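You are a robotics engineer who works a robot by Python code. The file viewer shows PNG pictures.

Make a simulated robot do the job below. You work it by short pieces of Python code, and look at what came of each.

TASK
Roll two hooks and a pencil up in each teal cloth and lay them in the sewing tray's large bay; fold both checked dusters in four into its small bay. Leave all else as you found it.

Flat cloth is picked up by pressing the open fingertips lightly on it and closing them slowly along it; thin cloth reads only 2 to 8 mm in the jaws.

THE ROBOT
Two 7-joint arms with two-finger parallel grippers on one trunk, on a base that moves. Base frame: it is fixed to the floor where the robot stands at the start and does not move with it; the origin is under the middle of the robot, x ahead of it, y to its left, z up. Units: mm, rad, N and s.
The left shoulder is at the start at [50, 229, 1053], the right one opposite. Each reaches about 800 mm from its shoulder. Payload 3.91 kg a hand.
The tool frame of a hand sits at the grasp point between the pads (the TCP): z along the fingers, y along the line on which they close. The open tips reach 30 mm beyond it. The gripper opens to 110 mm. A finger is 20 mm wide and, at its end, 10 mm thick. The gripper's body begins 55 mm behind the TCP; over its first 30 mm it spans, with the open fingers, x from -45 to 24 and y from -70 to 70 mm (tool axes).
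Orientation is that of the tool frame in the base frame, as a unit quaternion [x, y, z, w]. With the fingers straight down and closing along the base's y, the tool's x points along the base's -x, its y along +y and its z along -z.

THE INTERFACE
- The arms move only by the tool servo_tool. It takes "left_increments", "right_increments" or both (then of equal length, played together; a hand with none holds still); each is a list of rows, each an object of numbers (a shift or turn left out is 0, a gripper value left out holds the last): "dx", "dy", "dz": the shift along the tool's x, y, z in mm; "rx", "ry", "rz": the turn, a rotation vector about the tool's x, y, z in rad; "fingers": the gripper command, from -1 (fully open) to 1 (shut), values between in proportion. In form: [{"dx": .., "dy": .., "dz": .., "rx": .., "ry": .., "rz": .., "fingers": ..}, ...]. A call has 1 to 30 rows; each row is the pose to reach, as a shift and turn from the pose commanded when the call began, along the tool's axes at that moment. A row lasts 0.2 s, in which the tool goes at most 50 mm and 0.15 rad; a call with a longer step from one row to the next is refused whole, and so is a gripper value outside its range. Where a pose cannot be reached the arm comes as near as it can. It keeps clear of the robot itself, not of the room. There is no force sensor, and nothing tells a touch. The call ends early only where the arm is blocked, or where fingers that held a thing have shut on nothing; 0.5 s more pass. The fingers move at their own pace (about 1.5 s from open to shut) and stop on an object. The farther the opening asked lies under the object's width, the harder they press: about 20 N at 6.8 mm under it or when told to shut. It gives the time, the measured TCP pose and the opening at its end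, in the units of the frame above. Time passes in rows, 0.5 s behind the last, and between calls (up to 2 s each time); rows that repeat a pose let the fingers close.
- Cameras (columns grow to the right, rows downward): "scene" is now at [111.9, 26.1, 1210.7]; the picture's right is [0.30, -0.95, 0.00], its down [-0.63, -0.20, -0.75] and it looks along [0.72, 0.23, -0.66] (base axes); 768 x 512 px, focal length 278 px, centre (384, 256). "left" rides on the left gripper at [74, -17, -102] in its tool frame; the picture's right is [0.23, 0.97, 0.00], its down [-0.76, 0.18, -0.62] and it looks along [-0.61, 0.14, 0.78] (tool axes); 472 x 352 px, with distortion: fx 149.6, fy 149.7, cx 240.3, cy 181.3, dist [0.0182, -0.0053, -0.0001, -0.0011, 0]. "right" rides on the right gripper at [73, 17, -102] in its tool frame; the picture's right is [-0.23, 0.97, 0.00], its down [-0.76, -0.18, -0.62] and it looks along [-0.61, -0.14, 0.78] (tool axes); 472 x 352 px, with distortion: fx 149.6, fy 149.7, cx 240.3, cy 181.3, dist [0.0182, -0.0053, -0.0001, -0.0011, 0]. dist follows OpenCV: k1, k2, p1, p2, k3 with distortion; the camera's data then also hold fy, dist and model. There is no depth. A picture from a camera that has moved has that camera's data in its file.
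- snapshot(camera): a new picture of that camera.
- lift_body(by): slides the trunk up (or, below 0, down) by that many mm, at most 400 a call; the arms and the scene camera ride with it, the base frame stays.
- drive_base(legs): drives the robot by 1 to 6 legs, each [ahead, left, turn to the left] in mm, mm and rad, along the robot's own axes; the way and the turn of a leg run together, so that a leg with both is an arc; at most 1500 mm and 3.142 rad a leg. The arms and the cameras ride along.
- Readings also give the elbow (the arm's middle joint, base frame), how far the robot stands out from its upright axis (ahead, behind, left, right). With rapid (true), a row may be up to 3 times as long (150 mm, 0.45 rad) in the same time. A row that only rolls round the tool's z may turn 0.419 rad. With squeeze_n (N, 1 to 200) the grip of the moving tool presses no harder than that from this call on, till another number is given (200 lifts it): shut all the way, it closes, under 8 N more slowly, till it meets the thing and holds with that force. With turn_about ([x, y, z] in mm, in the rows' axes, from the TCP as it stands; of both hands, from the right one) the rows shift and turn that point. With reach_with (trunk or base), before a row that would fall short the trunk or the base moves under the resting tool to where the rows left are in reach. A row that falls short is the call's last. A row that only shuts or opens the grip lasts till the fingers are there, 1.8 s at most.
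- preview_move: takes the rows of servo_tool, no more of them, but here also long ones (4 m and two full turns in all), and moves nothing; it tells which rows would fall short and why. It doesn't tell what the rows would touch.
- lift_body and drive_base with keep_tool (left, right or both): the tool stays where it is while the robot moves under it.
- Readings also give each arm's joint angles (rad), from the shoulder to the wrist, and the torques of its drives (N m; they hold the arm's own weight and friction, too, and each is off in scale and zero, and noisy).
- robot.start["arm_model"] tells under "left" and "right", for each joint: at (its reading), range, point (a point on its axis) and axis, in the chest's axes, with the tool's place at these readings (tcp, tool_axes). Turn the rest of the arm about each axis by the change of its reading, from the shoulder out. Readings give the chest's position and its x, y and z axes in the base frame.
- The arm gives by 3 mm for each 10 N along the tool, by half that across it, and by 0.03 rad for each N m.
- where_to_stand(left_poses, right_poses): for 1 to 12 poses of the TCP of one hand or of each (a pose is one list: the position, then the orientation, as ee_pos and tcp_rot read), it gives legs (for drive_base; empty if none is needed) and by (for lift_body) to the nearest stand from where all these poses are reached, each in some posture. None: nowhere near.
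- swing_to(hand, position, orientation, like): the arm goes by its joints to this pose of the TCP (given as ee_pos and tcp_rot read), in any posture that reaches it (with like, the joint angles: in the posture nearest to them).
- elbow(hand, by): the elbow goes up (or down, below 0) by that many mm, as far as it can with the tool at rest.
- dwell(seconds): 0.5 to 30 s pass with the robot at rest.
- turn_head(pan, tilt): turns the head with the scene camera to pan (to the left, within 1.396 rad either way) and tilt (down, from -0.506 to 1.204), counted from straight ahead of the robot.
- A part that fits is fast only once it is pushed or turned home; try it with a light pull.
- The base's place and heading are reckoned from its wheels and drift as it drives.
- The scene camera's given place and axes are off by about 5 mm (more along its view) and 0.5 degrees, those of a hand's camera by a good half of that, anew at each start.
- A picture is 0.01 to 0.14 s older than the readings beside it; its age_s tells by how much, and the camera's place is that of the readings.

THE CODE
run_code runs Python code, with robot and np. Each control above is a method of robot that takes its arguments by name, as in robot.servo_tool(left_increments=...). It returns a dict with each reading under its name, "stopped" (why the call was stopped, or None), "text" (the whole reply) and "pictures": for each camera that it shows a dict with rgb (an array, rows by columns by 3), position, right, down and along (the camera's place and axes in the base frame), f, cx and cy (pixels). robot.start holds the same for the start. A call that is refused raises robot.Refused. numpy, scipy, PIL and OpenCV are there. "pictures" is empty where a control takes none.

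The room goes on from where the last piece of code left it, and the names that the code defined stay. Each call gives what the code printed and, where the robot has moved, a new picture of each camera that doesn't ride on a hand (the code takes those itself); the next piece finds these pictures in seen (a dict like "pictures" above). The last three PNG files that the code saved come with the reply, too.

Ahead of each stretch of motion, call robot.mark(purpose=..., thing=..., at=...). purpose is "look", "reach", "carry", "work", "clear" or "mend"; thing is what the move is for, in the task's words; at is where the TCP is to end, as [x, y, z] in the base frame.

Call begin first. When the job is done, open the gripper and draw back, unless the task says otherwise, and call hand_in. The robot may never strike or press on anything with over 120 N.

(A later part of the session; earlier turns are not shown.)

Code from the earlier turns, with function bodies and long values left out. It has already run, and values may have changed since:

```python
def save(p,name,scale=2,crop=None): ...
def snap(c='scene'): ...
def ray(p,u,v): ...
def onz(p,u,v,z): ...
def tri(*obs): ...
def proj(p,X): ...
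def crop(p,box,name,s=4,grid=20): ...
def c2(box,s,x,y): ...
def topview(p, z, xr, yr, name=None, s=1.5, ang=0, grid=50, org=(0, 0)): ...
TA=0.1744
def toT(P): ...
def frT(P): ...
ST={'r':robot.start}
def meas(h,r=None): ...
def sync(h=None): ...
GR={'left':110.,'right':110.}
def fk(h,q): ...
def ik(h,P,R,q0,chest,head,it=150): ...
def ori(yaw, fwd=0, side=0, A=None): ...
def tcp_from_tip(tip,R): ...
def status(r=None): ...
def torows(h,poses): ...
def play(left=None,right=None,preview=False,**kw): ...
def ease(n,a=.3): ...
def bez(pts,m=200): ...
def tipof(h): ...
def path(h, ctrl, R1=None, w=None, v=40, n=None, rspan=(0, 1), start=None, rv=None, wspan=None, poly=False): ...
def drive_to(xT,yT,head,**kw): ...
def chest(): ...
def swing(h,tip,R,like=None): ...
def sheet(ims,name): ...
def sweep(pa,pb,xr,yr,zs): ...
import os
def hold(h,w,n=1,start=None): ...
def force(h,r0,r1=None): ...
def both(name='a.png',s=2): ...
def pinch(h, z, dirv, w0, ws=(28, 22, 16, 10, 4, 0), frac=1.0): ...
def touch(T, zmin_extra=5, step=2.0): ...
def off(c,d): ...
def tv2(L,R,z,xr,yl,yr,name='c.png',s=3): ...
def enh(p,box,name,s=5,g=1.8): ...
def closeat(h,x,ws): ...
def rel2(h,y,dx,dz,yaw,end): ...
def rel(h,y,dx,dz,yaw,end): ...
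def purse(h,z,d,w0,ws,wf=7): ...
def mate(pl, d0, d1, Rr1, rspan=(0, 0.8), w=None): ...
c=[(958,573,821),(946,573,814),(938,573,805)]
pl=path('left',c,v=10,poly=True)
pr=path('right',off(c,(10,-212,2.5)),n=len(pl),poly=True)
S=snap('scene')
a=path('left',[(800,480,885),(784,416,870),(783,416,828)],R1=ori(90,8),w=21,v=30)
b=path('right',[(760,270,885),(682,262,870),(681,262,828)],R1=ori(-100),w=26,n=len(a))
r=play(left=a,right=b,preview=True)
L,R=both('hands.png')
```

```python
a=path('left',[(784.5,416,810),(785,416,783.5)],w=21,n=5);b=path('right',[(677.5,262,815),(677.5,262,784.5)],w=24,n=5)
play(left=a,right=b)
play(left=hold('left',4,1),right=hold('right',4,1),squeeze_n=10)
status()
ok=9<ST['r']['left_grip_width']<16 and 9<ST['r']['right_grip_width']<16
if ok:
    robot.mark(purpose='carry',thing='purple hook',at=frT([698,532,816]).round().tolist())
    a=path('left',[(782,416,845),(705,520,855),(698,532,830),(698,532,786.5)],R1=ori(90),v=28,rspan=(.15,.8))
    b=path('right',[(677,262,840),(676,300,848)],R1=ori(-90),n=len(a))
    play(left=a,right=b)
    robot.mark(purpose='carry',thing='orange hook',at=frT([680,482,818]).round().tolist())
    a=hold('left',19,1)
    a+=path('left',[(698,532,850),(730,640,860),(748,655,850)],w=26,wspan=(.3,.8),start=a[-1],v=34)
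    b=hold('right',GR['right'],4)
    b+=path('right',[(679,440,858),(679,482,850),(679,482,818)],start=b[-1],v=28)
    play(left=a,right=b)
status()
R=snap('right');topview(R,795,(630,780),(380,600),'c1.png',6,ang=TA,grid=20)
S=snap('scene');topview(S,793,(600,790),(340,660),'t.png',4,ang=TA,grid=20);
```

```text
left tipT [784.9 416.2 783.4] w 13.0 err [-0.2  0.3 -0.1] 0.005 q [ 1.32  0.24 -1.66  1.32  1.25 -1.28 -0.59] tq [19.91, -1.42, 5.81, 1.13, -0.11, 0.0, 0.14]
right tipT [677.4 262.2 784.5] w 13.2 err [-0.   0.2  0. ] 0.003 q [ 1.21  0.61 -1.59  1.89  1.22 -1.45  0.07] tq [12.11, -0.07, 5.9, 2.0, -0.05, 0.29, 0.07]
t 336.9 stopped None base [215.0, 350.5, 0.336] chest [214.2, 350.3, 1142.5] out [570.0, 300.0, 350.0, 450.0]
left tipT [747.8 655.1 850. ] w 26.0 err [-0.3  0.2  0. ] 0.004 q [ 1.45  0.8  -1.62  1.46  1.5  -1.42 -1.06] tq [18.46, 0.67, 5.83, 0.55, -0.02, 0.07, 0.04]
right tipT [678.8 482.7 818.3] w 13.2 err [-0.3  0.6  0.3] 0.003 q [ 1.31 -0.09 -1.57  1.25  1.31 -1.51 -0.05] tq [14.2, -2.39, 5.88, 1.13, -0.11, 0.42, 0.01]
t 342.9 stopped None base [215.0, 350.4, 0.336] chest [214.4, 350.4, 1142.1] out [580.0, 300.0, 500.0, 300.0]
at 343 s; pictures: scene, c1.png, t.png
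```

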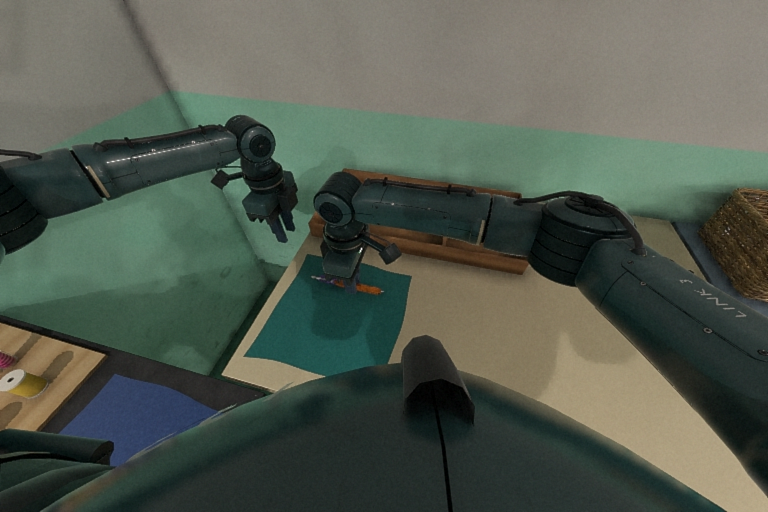

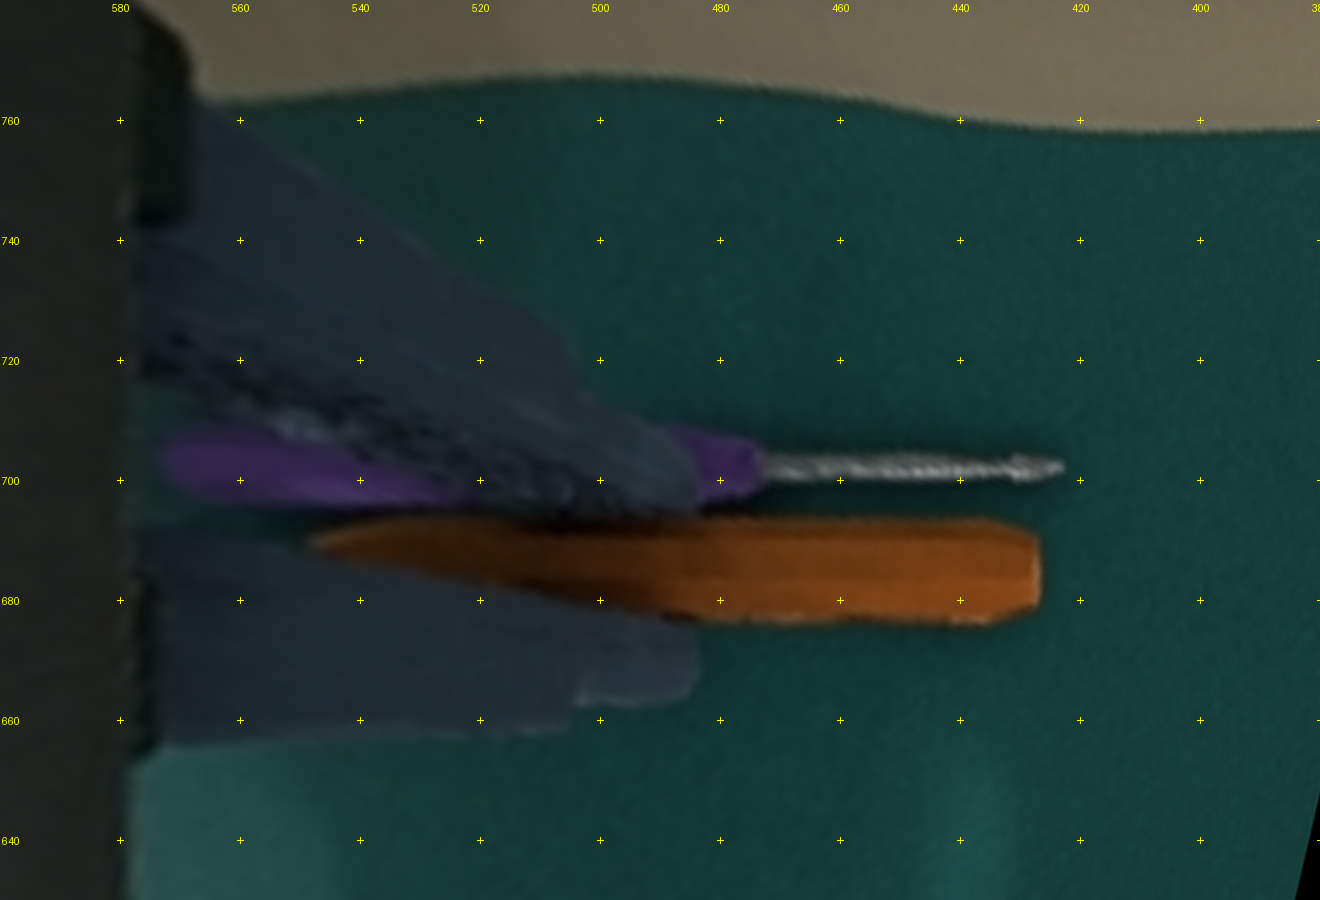

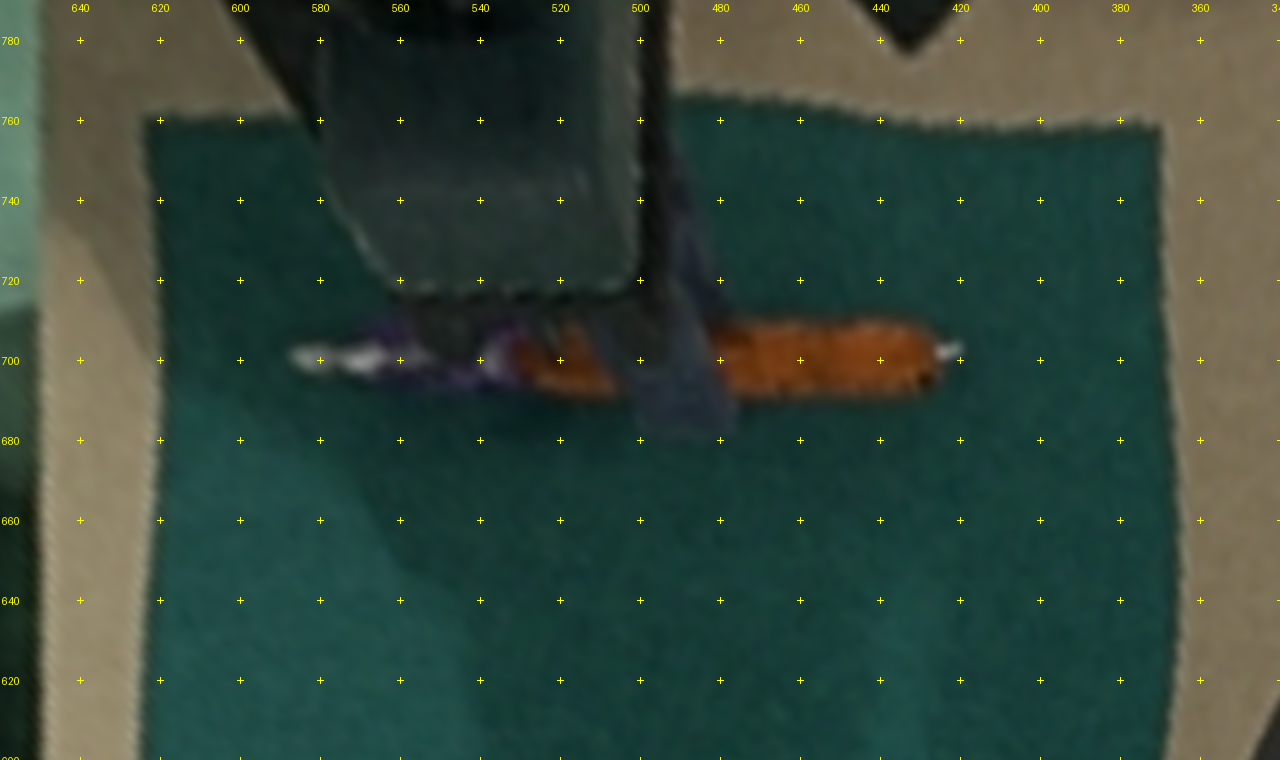

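```python
play(right=path('right',[(675.5,482,808),(675.5,482,787.5)],n=4))
robot.mark(purpose='reach',thing='pink pencil',at=frT([535,290,815]).round().tolist())
b=hold('right',18,1)
b+=path('right',[(675.5,482,850),(570,310,865),(535,290,828)],R1=ori(-71),w=26,wspan=(.3,.8),rspan=(.15,.9),start=b[-1],v=36)
r=play(right=b,preview=True)
if 'every row' in r['text']: play(right=b)
status()
R=snap('right');topview(R,792,(480,600),(190,390),'c1.png',6,ang=TA,grid=20)
S=snap('scene');topview(S,793,(600,790),(340,660),'t.png',4,ang=TA,grid=20);
```

```text
every row is in reach
left tipT [747.8 655.2 850. ] w 26.0 err [-0.3  0.3  0. ] 0.004 q [ 1.45  0.8  -1.62  1.46  1.5  -1.42 -1.06] tq [18.92, 0.09, 5.9, 0.5, 0.0, 0.0, 0.08]
right tipT [534.2 290.2 828.2] w 25.2 err [-0.8  0.2  0.2] 0.002 q [ 1.28  0.47 -1.7   2.31  1.21 -1.56  0.12] tq [10.0, -0.87, 4.75, 1.44, 0.07, 0.33, 0.0]
t 347.3 stopped None base [215.0, 350.5, 0.336] chest [214.4, 350.5, 1142.9] out [580.0, 300.0, 500.0, 410.0]
at 347 s; pictures: scene, c1.png, t.png
```

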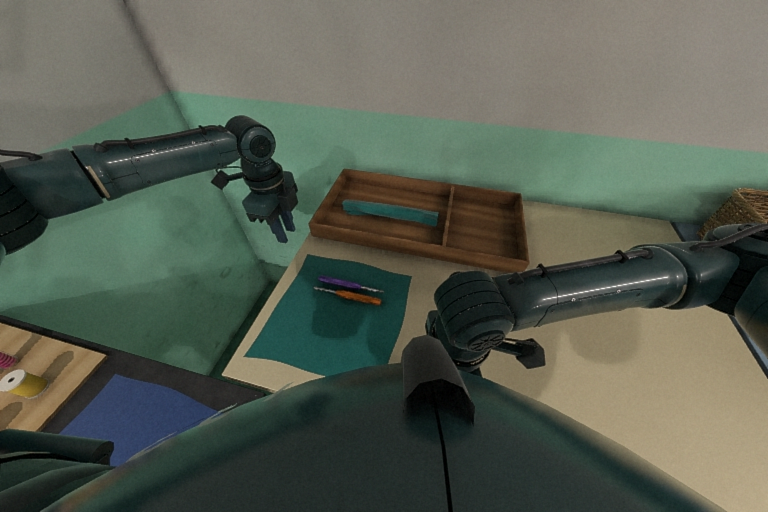

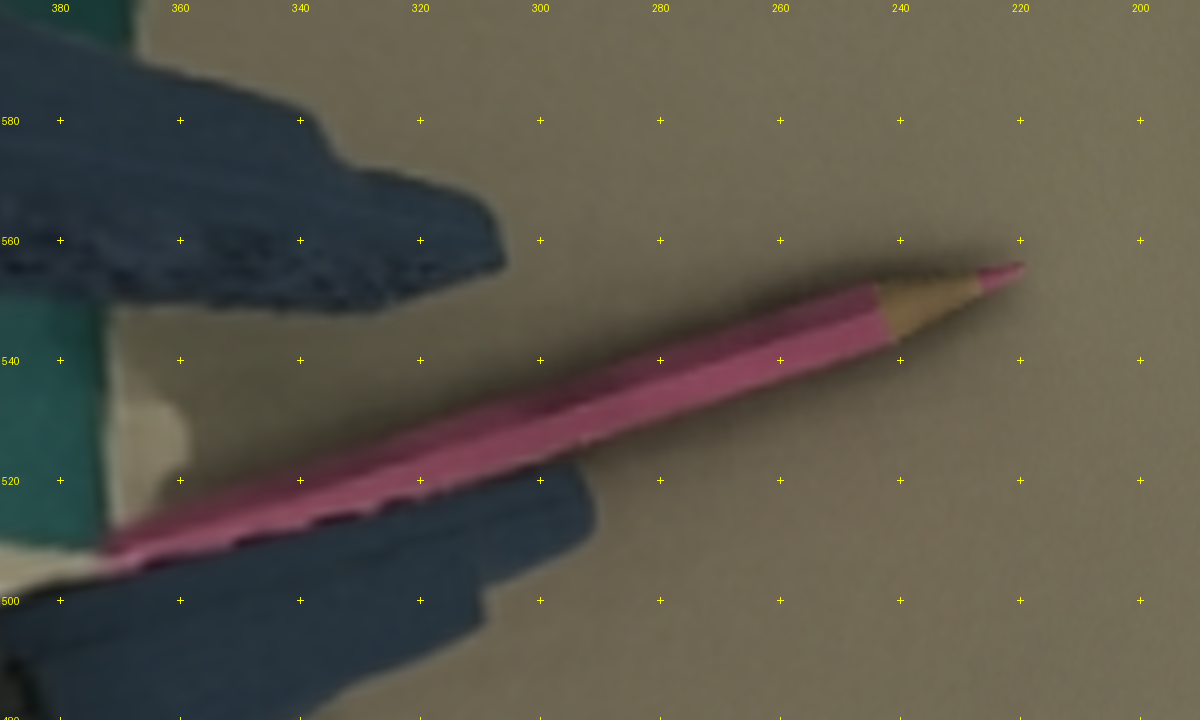

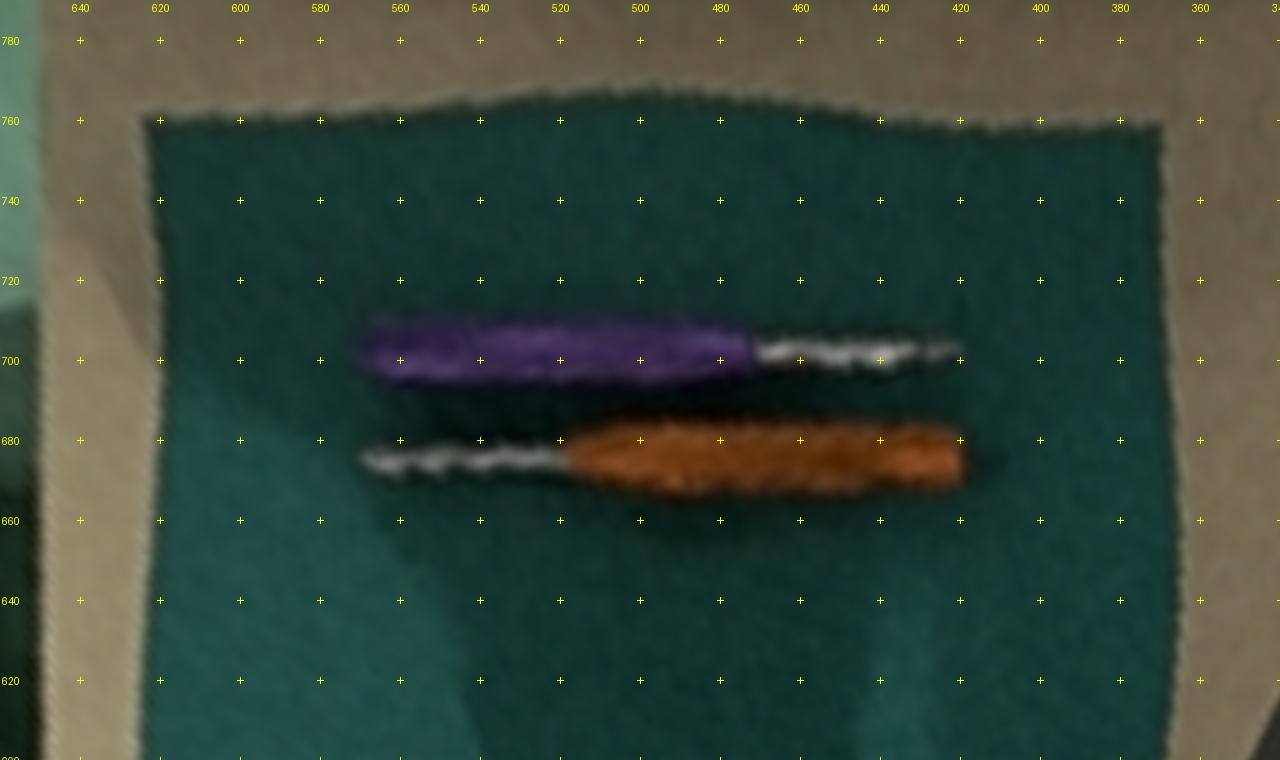

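```python
play(right=path('right',[(532.5,290,815),(532.5,290,784.5)],R1=ori(-72),w=22,n=5))
play(right=hold('right',2,1),squeeze_n=10)
print(ST['r']['right_grip_width'])
if 7<ST['r']['right_grip_width']<14:
    robot.mark(purpose='carry',thing='pink pencil',at=frT([689,491,829]).round().tolist())
    play(right=path('right',[(534,290,850),(680,470,862),(688.7,491,840),(688.7,491,799.5)],R1=ori(-90),v=30,rspan=(.15,.8)))
    robot.mark(purpose='reach',thing='teal cloth (far edge)',at=frT([762,395,810]).round().tolist())
    b=hold('right',20,2)
    b+=path('right',[(688.7,491,840),(750,400,850),(762,395,822)],w=26,start=b[-1],v=28)
    a=hold('left',26,4);a+=path('left',[(760,603,850),(760,603,820)],start=a[-1],n=len(b)-4)
    play(left=a,right=b,squeeze_n=200)
status()
L,R=both('hands.png');tv2(L,R,787,(650,800),(510,650),(340,480),'c.png',5)
S=snap('scene');topview(S,793,(600,790),(340,660),'t.png',4,ang=TA,grid=20);
```

```text
11.0
left tipT [760.1 602.8 819.8] w 26.0 err [-0.1 -0.1 -0.2] 0.004 q [ 1.39  0.66 -1.62  1.42  1.46 -1.38 -0.96] tq [19.57, 0.98, 6.0, 0.72, -0.02, 0.11, 0.04]
right tipT [762.3 395.3 822.4] w 26.0 err [0.4 0.3 0.4] 0.003 q [ 1.33  0.14 -1.54  1.26  1.35 -1.49 -0.29] tq [15.88, -2.01, 5.56, 1.09, -0.19, 0.31, 0.08]
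t 355.2 stopped None base [215.0, 350.5, 0.336] chest [214.3, 350.4, 1143.0] out [590.0, 300.0, 470.0, 320.0]
at 355 s; pictures: scene, hands.png, c.png, t.png
```

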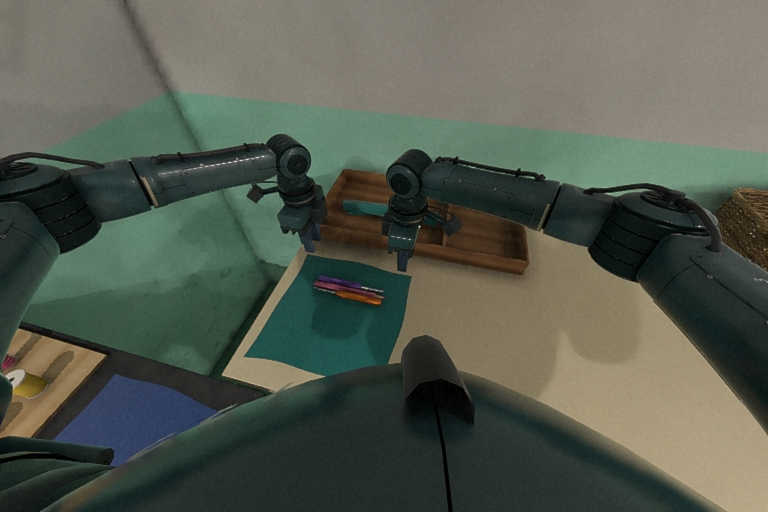

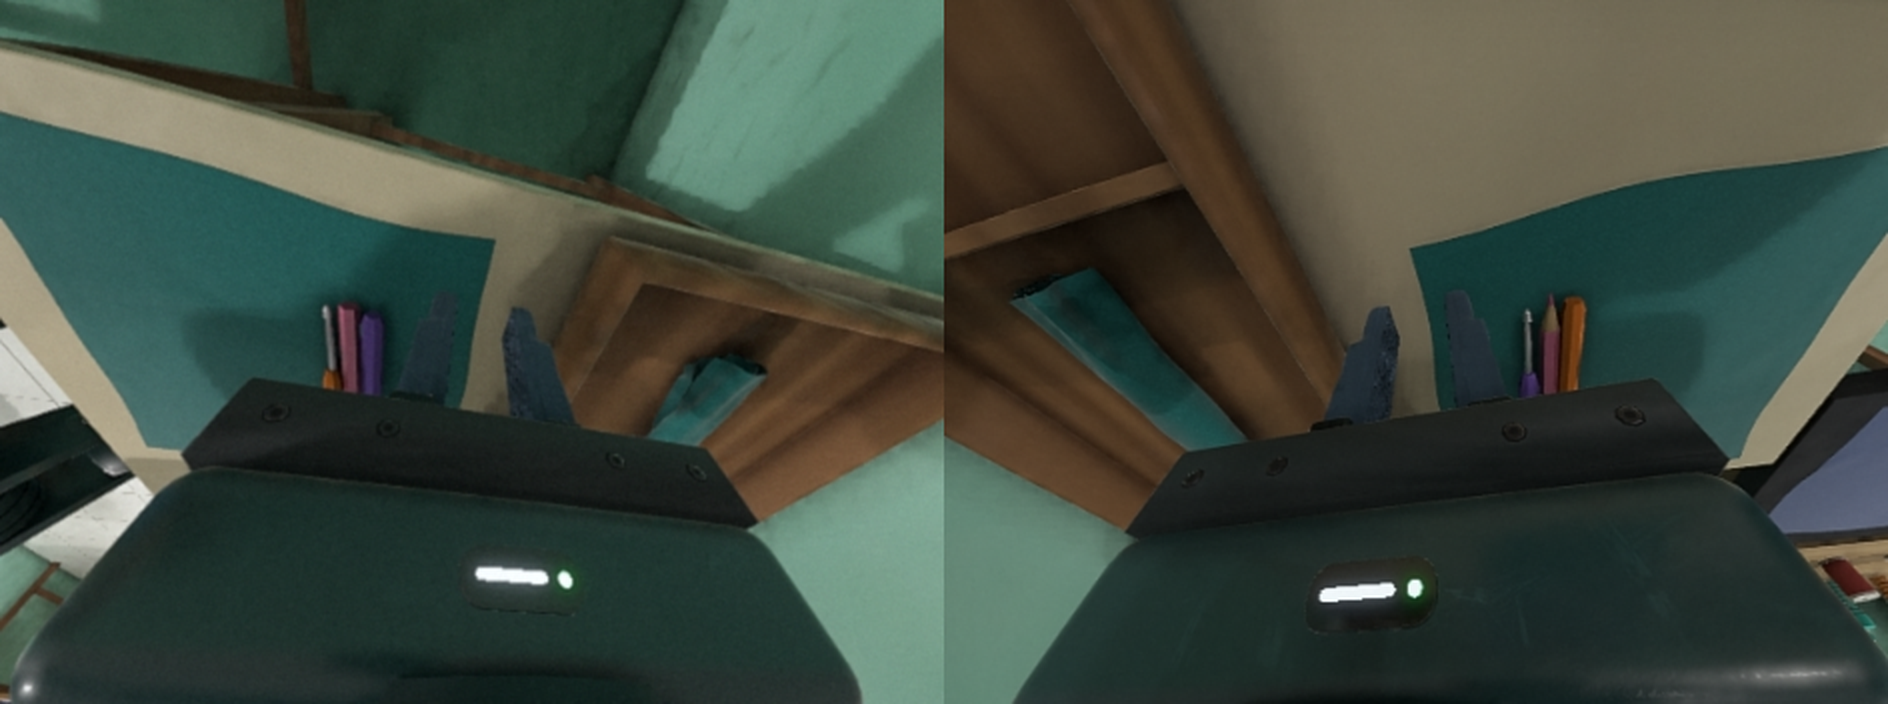

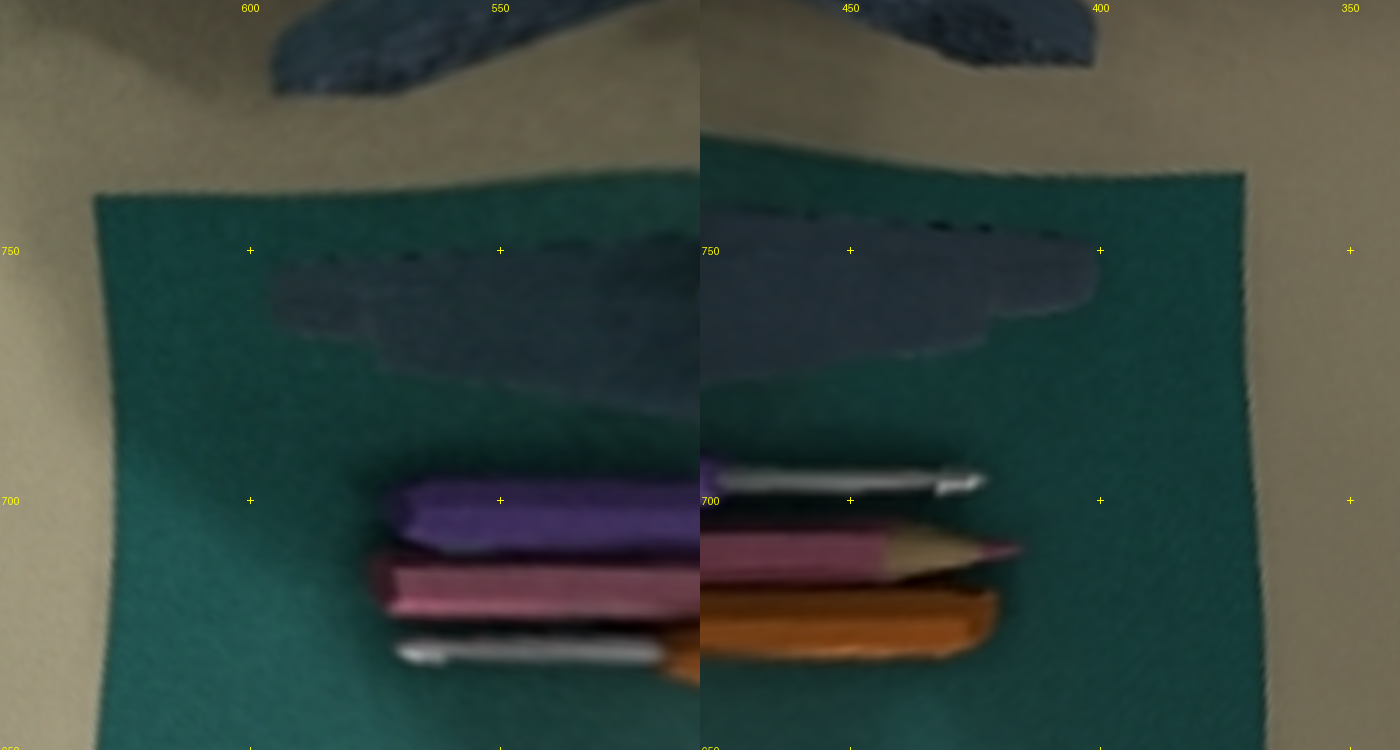

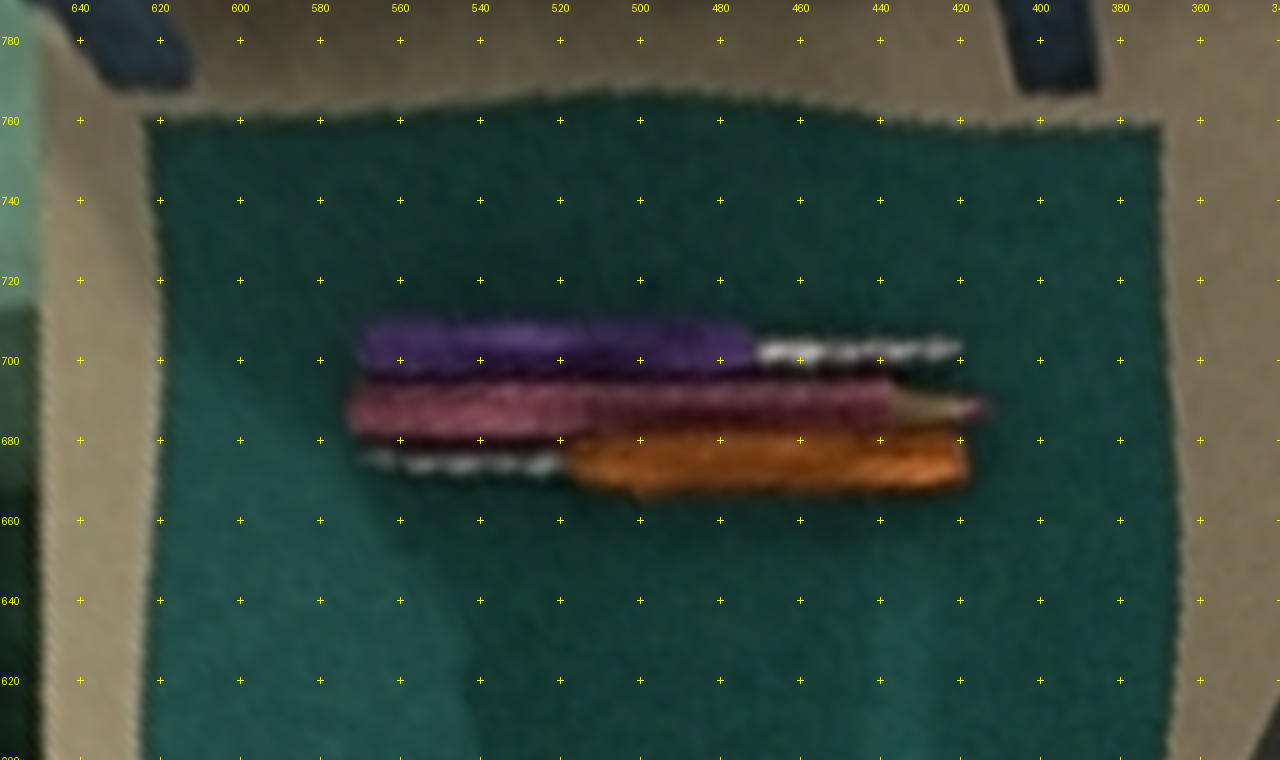

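```python
r0=ST['r']
touch({'left':(758,604,778),'right':(762,394,780)},zmin_extra=4,step=1.5)
zl,zr=tipof('left')[2],tipof('right')[2];print(zl,zr)
play(left=pinch('left',zl,(-1,0,0),26,ws=(20,14,8,3,0)),right=pinch('right',zr,(-1,0,0),26,ws=(20,14,8,3,0)))
status()
if min(ST['r']['left_grip_width'],ST['r']['right_grip_width'])>1.2:
    robot.mark(purpose='work',thing='teal cloth (roll the far edge over the tools)',at=frT([647,601,820]).round().tolist())
    c=[(743,797),(733,812),(712,823),(692,818),(678,807),(671,800),(664,795.5)]
    k=len(c)
    pl=path('left',[(x,604-3*(i+1)/k,z) for i,(x,z) in enumerate(c)],R1=ori(90,38),v=14,poly=True,rspan=(.1,.9))
    pr=path('right',[(x+5,394-3*(i+1)/k,z+2) for i,(x,z) in enumerate(c)],R1=ori(-90,38),n=len(pl),poly=True,rspan=(.1,.9))
    r=play(left=pl,right=pr,preview=True)
    if 'every row' in r['text']: play(left=pl,right=pr)
status()
L,R=both('hands.png')
S=snap('scene');enh(S,(260,240,440,350),'s.png',7,2.0)
```

```text
left z 779.9 e 1.9 F [-0.1  0.4 -4.7]
right z 782.6 e 2.6 F [-0.5 -0.2 -5.3]
778.0 780.0
left tipT [747.1 603.3 779.7] w 2.0 err [ 0.5 -0.7  1.7] 0.005 q [ 1.33  0.67 -1.66  1.43  1.41 -1.3  -0.95] tq [16.48, 1.75, 4.66, 1.16, -0.04, -0.27, 0.1]
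right tipT [751.  395.7 783.2] w 6.2 err [0.3 1.4 3.2] 0.012 q [ 1.26  0.14 -1.57  1.26  1.29 -1.43 -0.27] tq [12.22, -0.6, 3.72, 1.02, 0.09, -0.04, 0.05]
t 358.1 stopped None base [215.0, 350.5, 0.336] chest [213.8, 350.3, 1143.6] out [580.0, 300.0, 470.0, 310.0]
every row is in reach
left tipT [664.4 600.5 795.8] w 2.0 err [ 0.5 -0.5  0.4] 0.006 q [ 1.11  1.14 -1.74  2.22  0.36 -0.98 -0.22] tq [9.8, 2.91, 4.97, 2.7, -0.51, -0.11, 0.12]
right tipT [668.3 391.4 798. ] w 1.5 err [-0.7  0.3  0.6] 0.006 q [ 1.29  0.1  -1.91  1.9   0.6  -1.66  0.53] tq [11.28, -1.9, 4.93, 1.49, -0.32, -0.21, 0.03]
t 361.2 stopped None base [215.0, 350.4, 0.336] chest [214.2, 350.3, 1143.3] out [450.0, 300.0, 560.0, 310.0]
at 362 s; pictures: scene, hands.png, s.png
```

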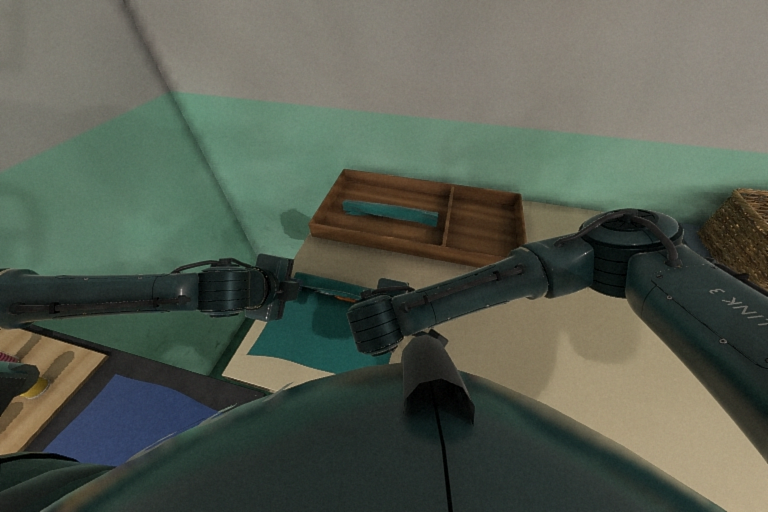

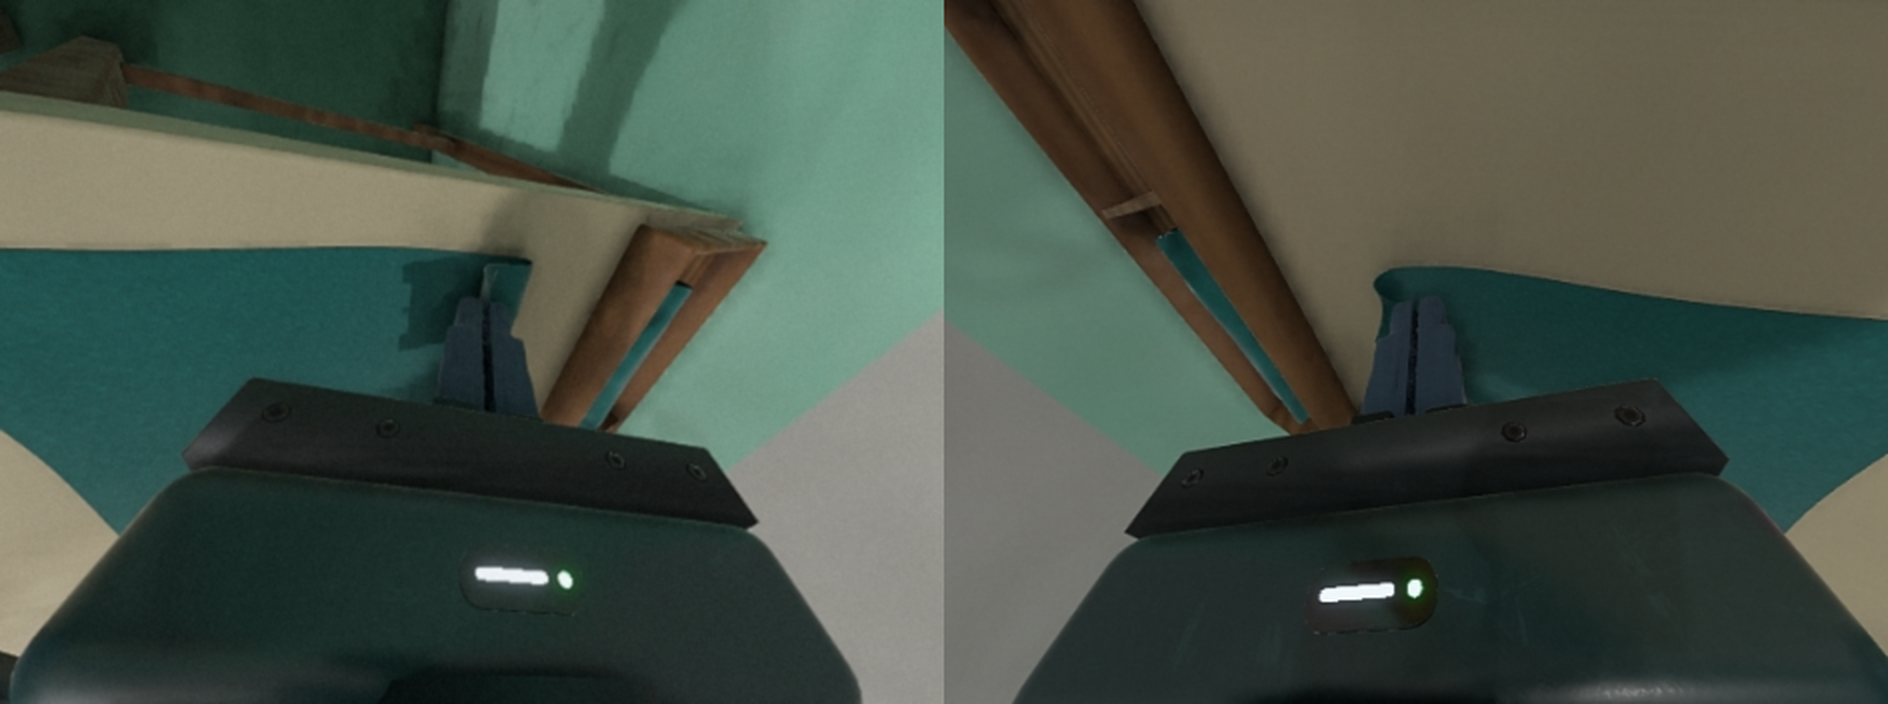

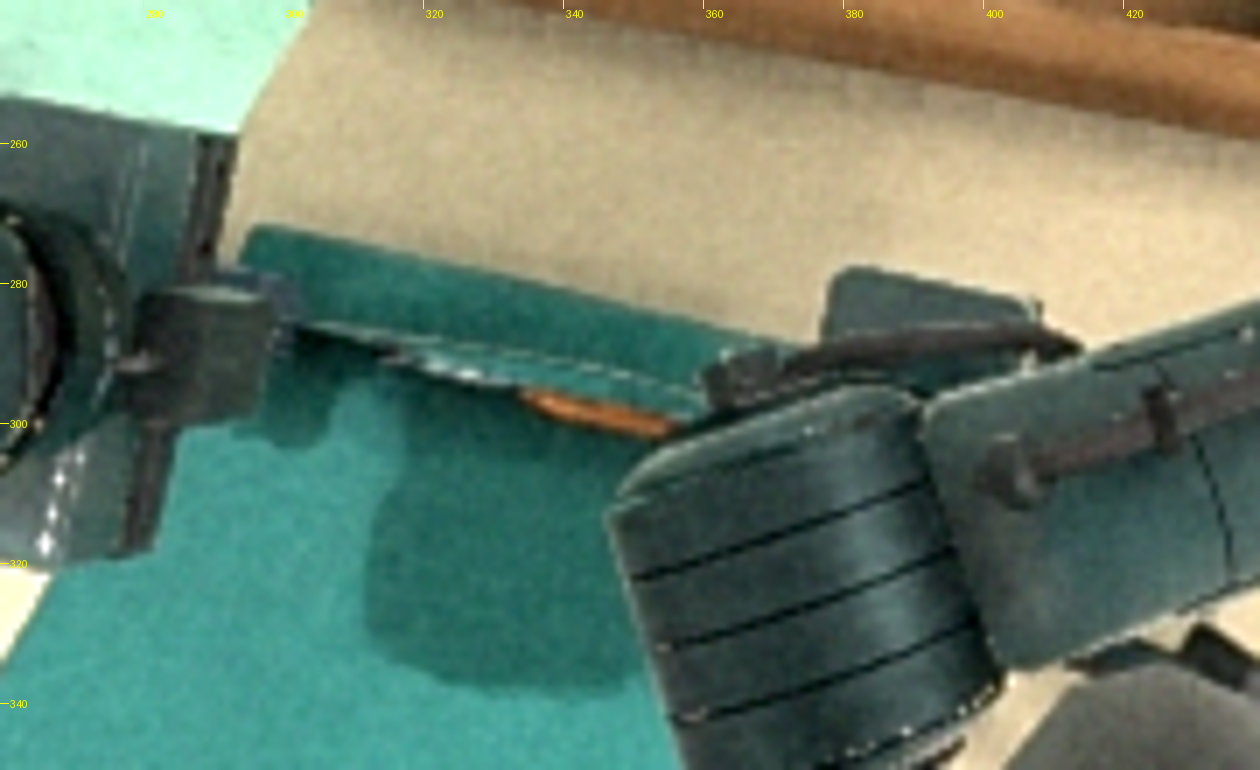

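```python
enh(L,(210,115,290,185),'l.png',11,2.4)
enh(R,(195,115,275,185),'r.png',11,2.6)
sheet(['l.png','r.png'],'lr.png');os.remove('l.png');os.remove('r.png')
tv2(L,R,790,(620,760),(540,650),(340,450),'c.png',6)
```

```text
at 362 s; pictures: lr.png, c.png
```

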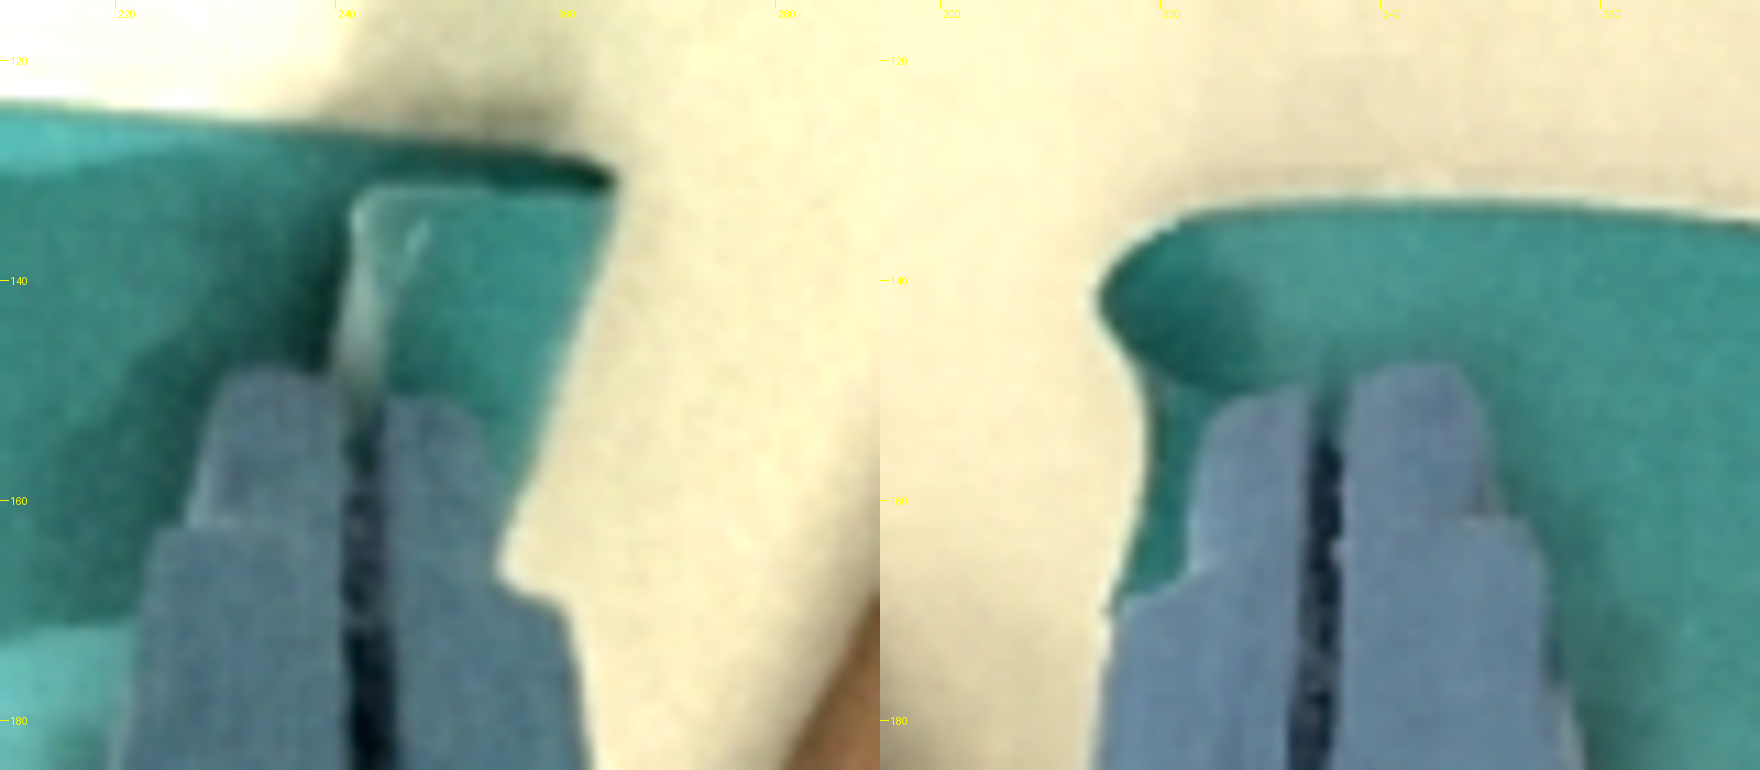

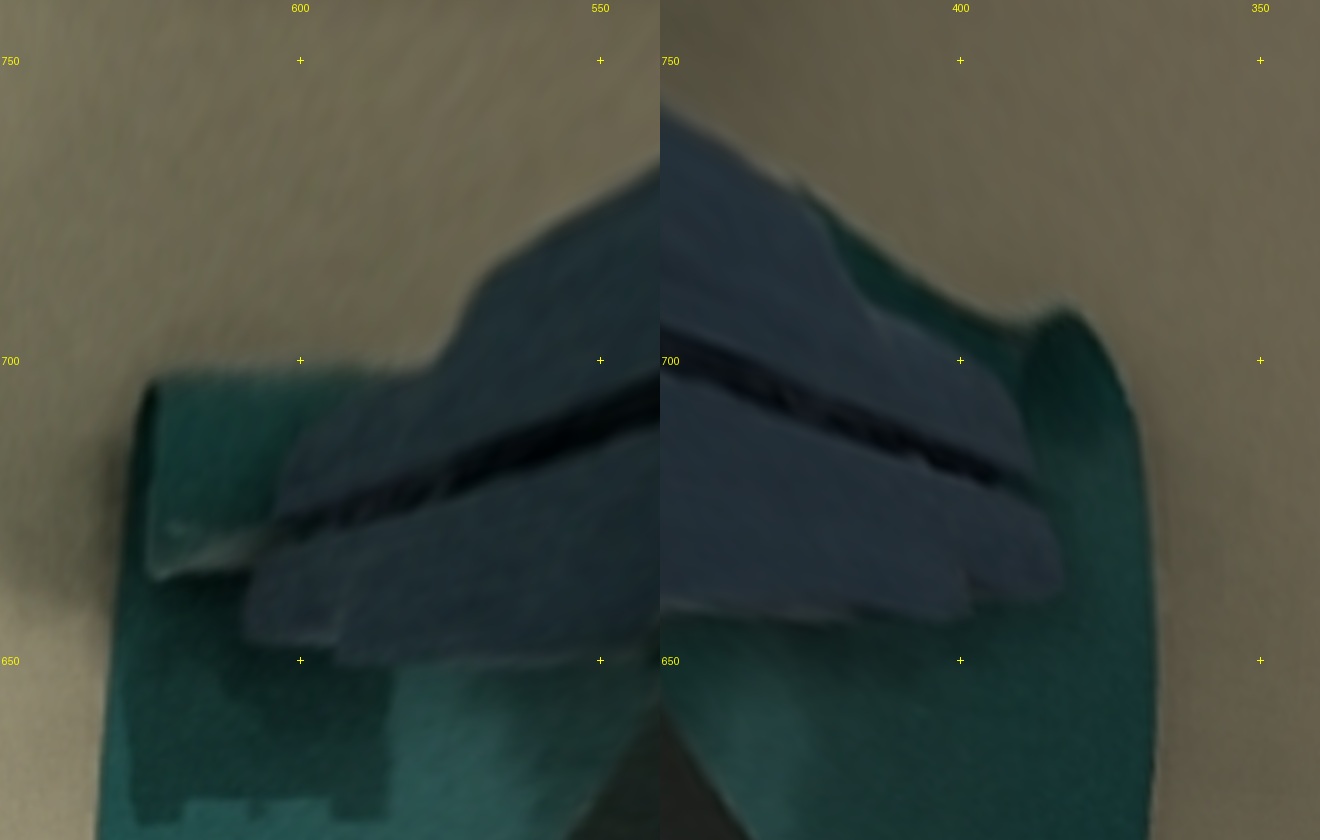

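```python
play(right=path('right',[(667,377,797)],n=4))
status()
L,R=both('hands.png')
enh(L,(210,115,290,185),'l.png',11,2.4)
enh(R,(195,115,275,185),'r.png',11,2.6)
sheet(['l.png','r.png'],'lr.png');os.remove('l.png');os.remove('r.png')
S=snap('scene');enh(S,(260,240,440,350),'s.png',7,2.0)
```

```text
left tipT [663.8 596.4 795.7] w 2.0 err [-0.2 -4.1  0.3] 0.017 q [ 1.11  1.14 -1.74  2.23  0.36 -0.97 -0.23] tq [11.29, 7.39, 5.21, -1.46, -0.67, -2.29, 0.07]
right tipT [666.5 381.5 798.1] w 1.5 err [-0.5  4.1  1.2] 0.013 q [ 1.29  0.13 -1.92  1.94  0.58 -1.66  0.54] tq [11.35, 2.04, 2.86, 1.09, 0.48, -1.61, 0.06]
t 365.1 stopped None base [215.0, 350.5, 0.336] chest [214.1, 350.3, 1143.4] out [440.0, 300.0, 560.0, 320.0]
at 366 s; pictures: scene, hands.png, lr.png, s.png
```

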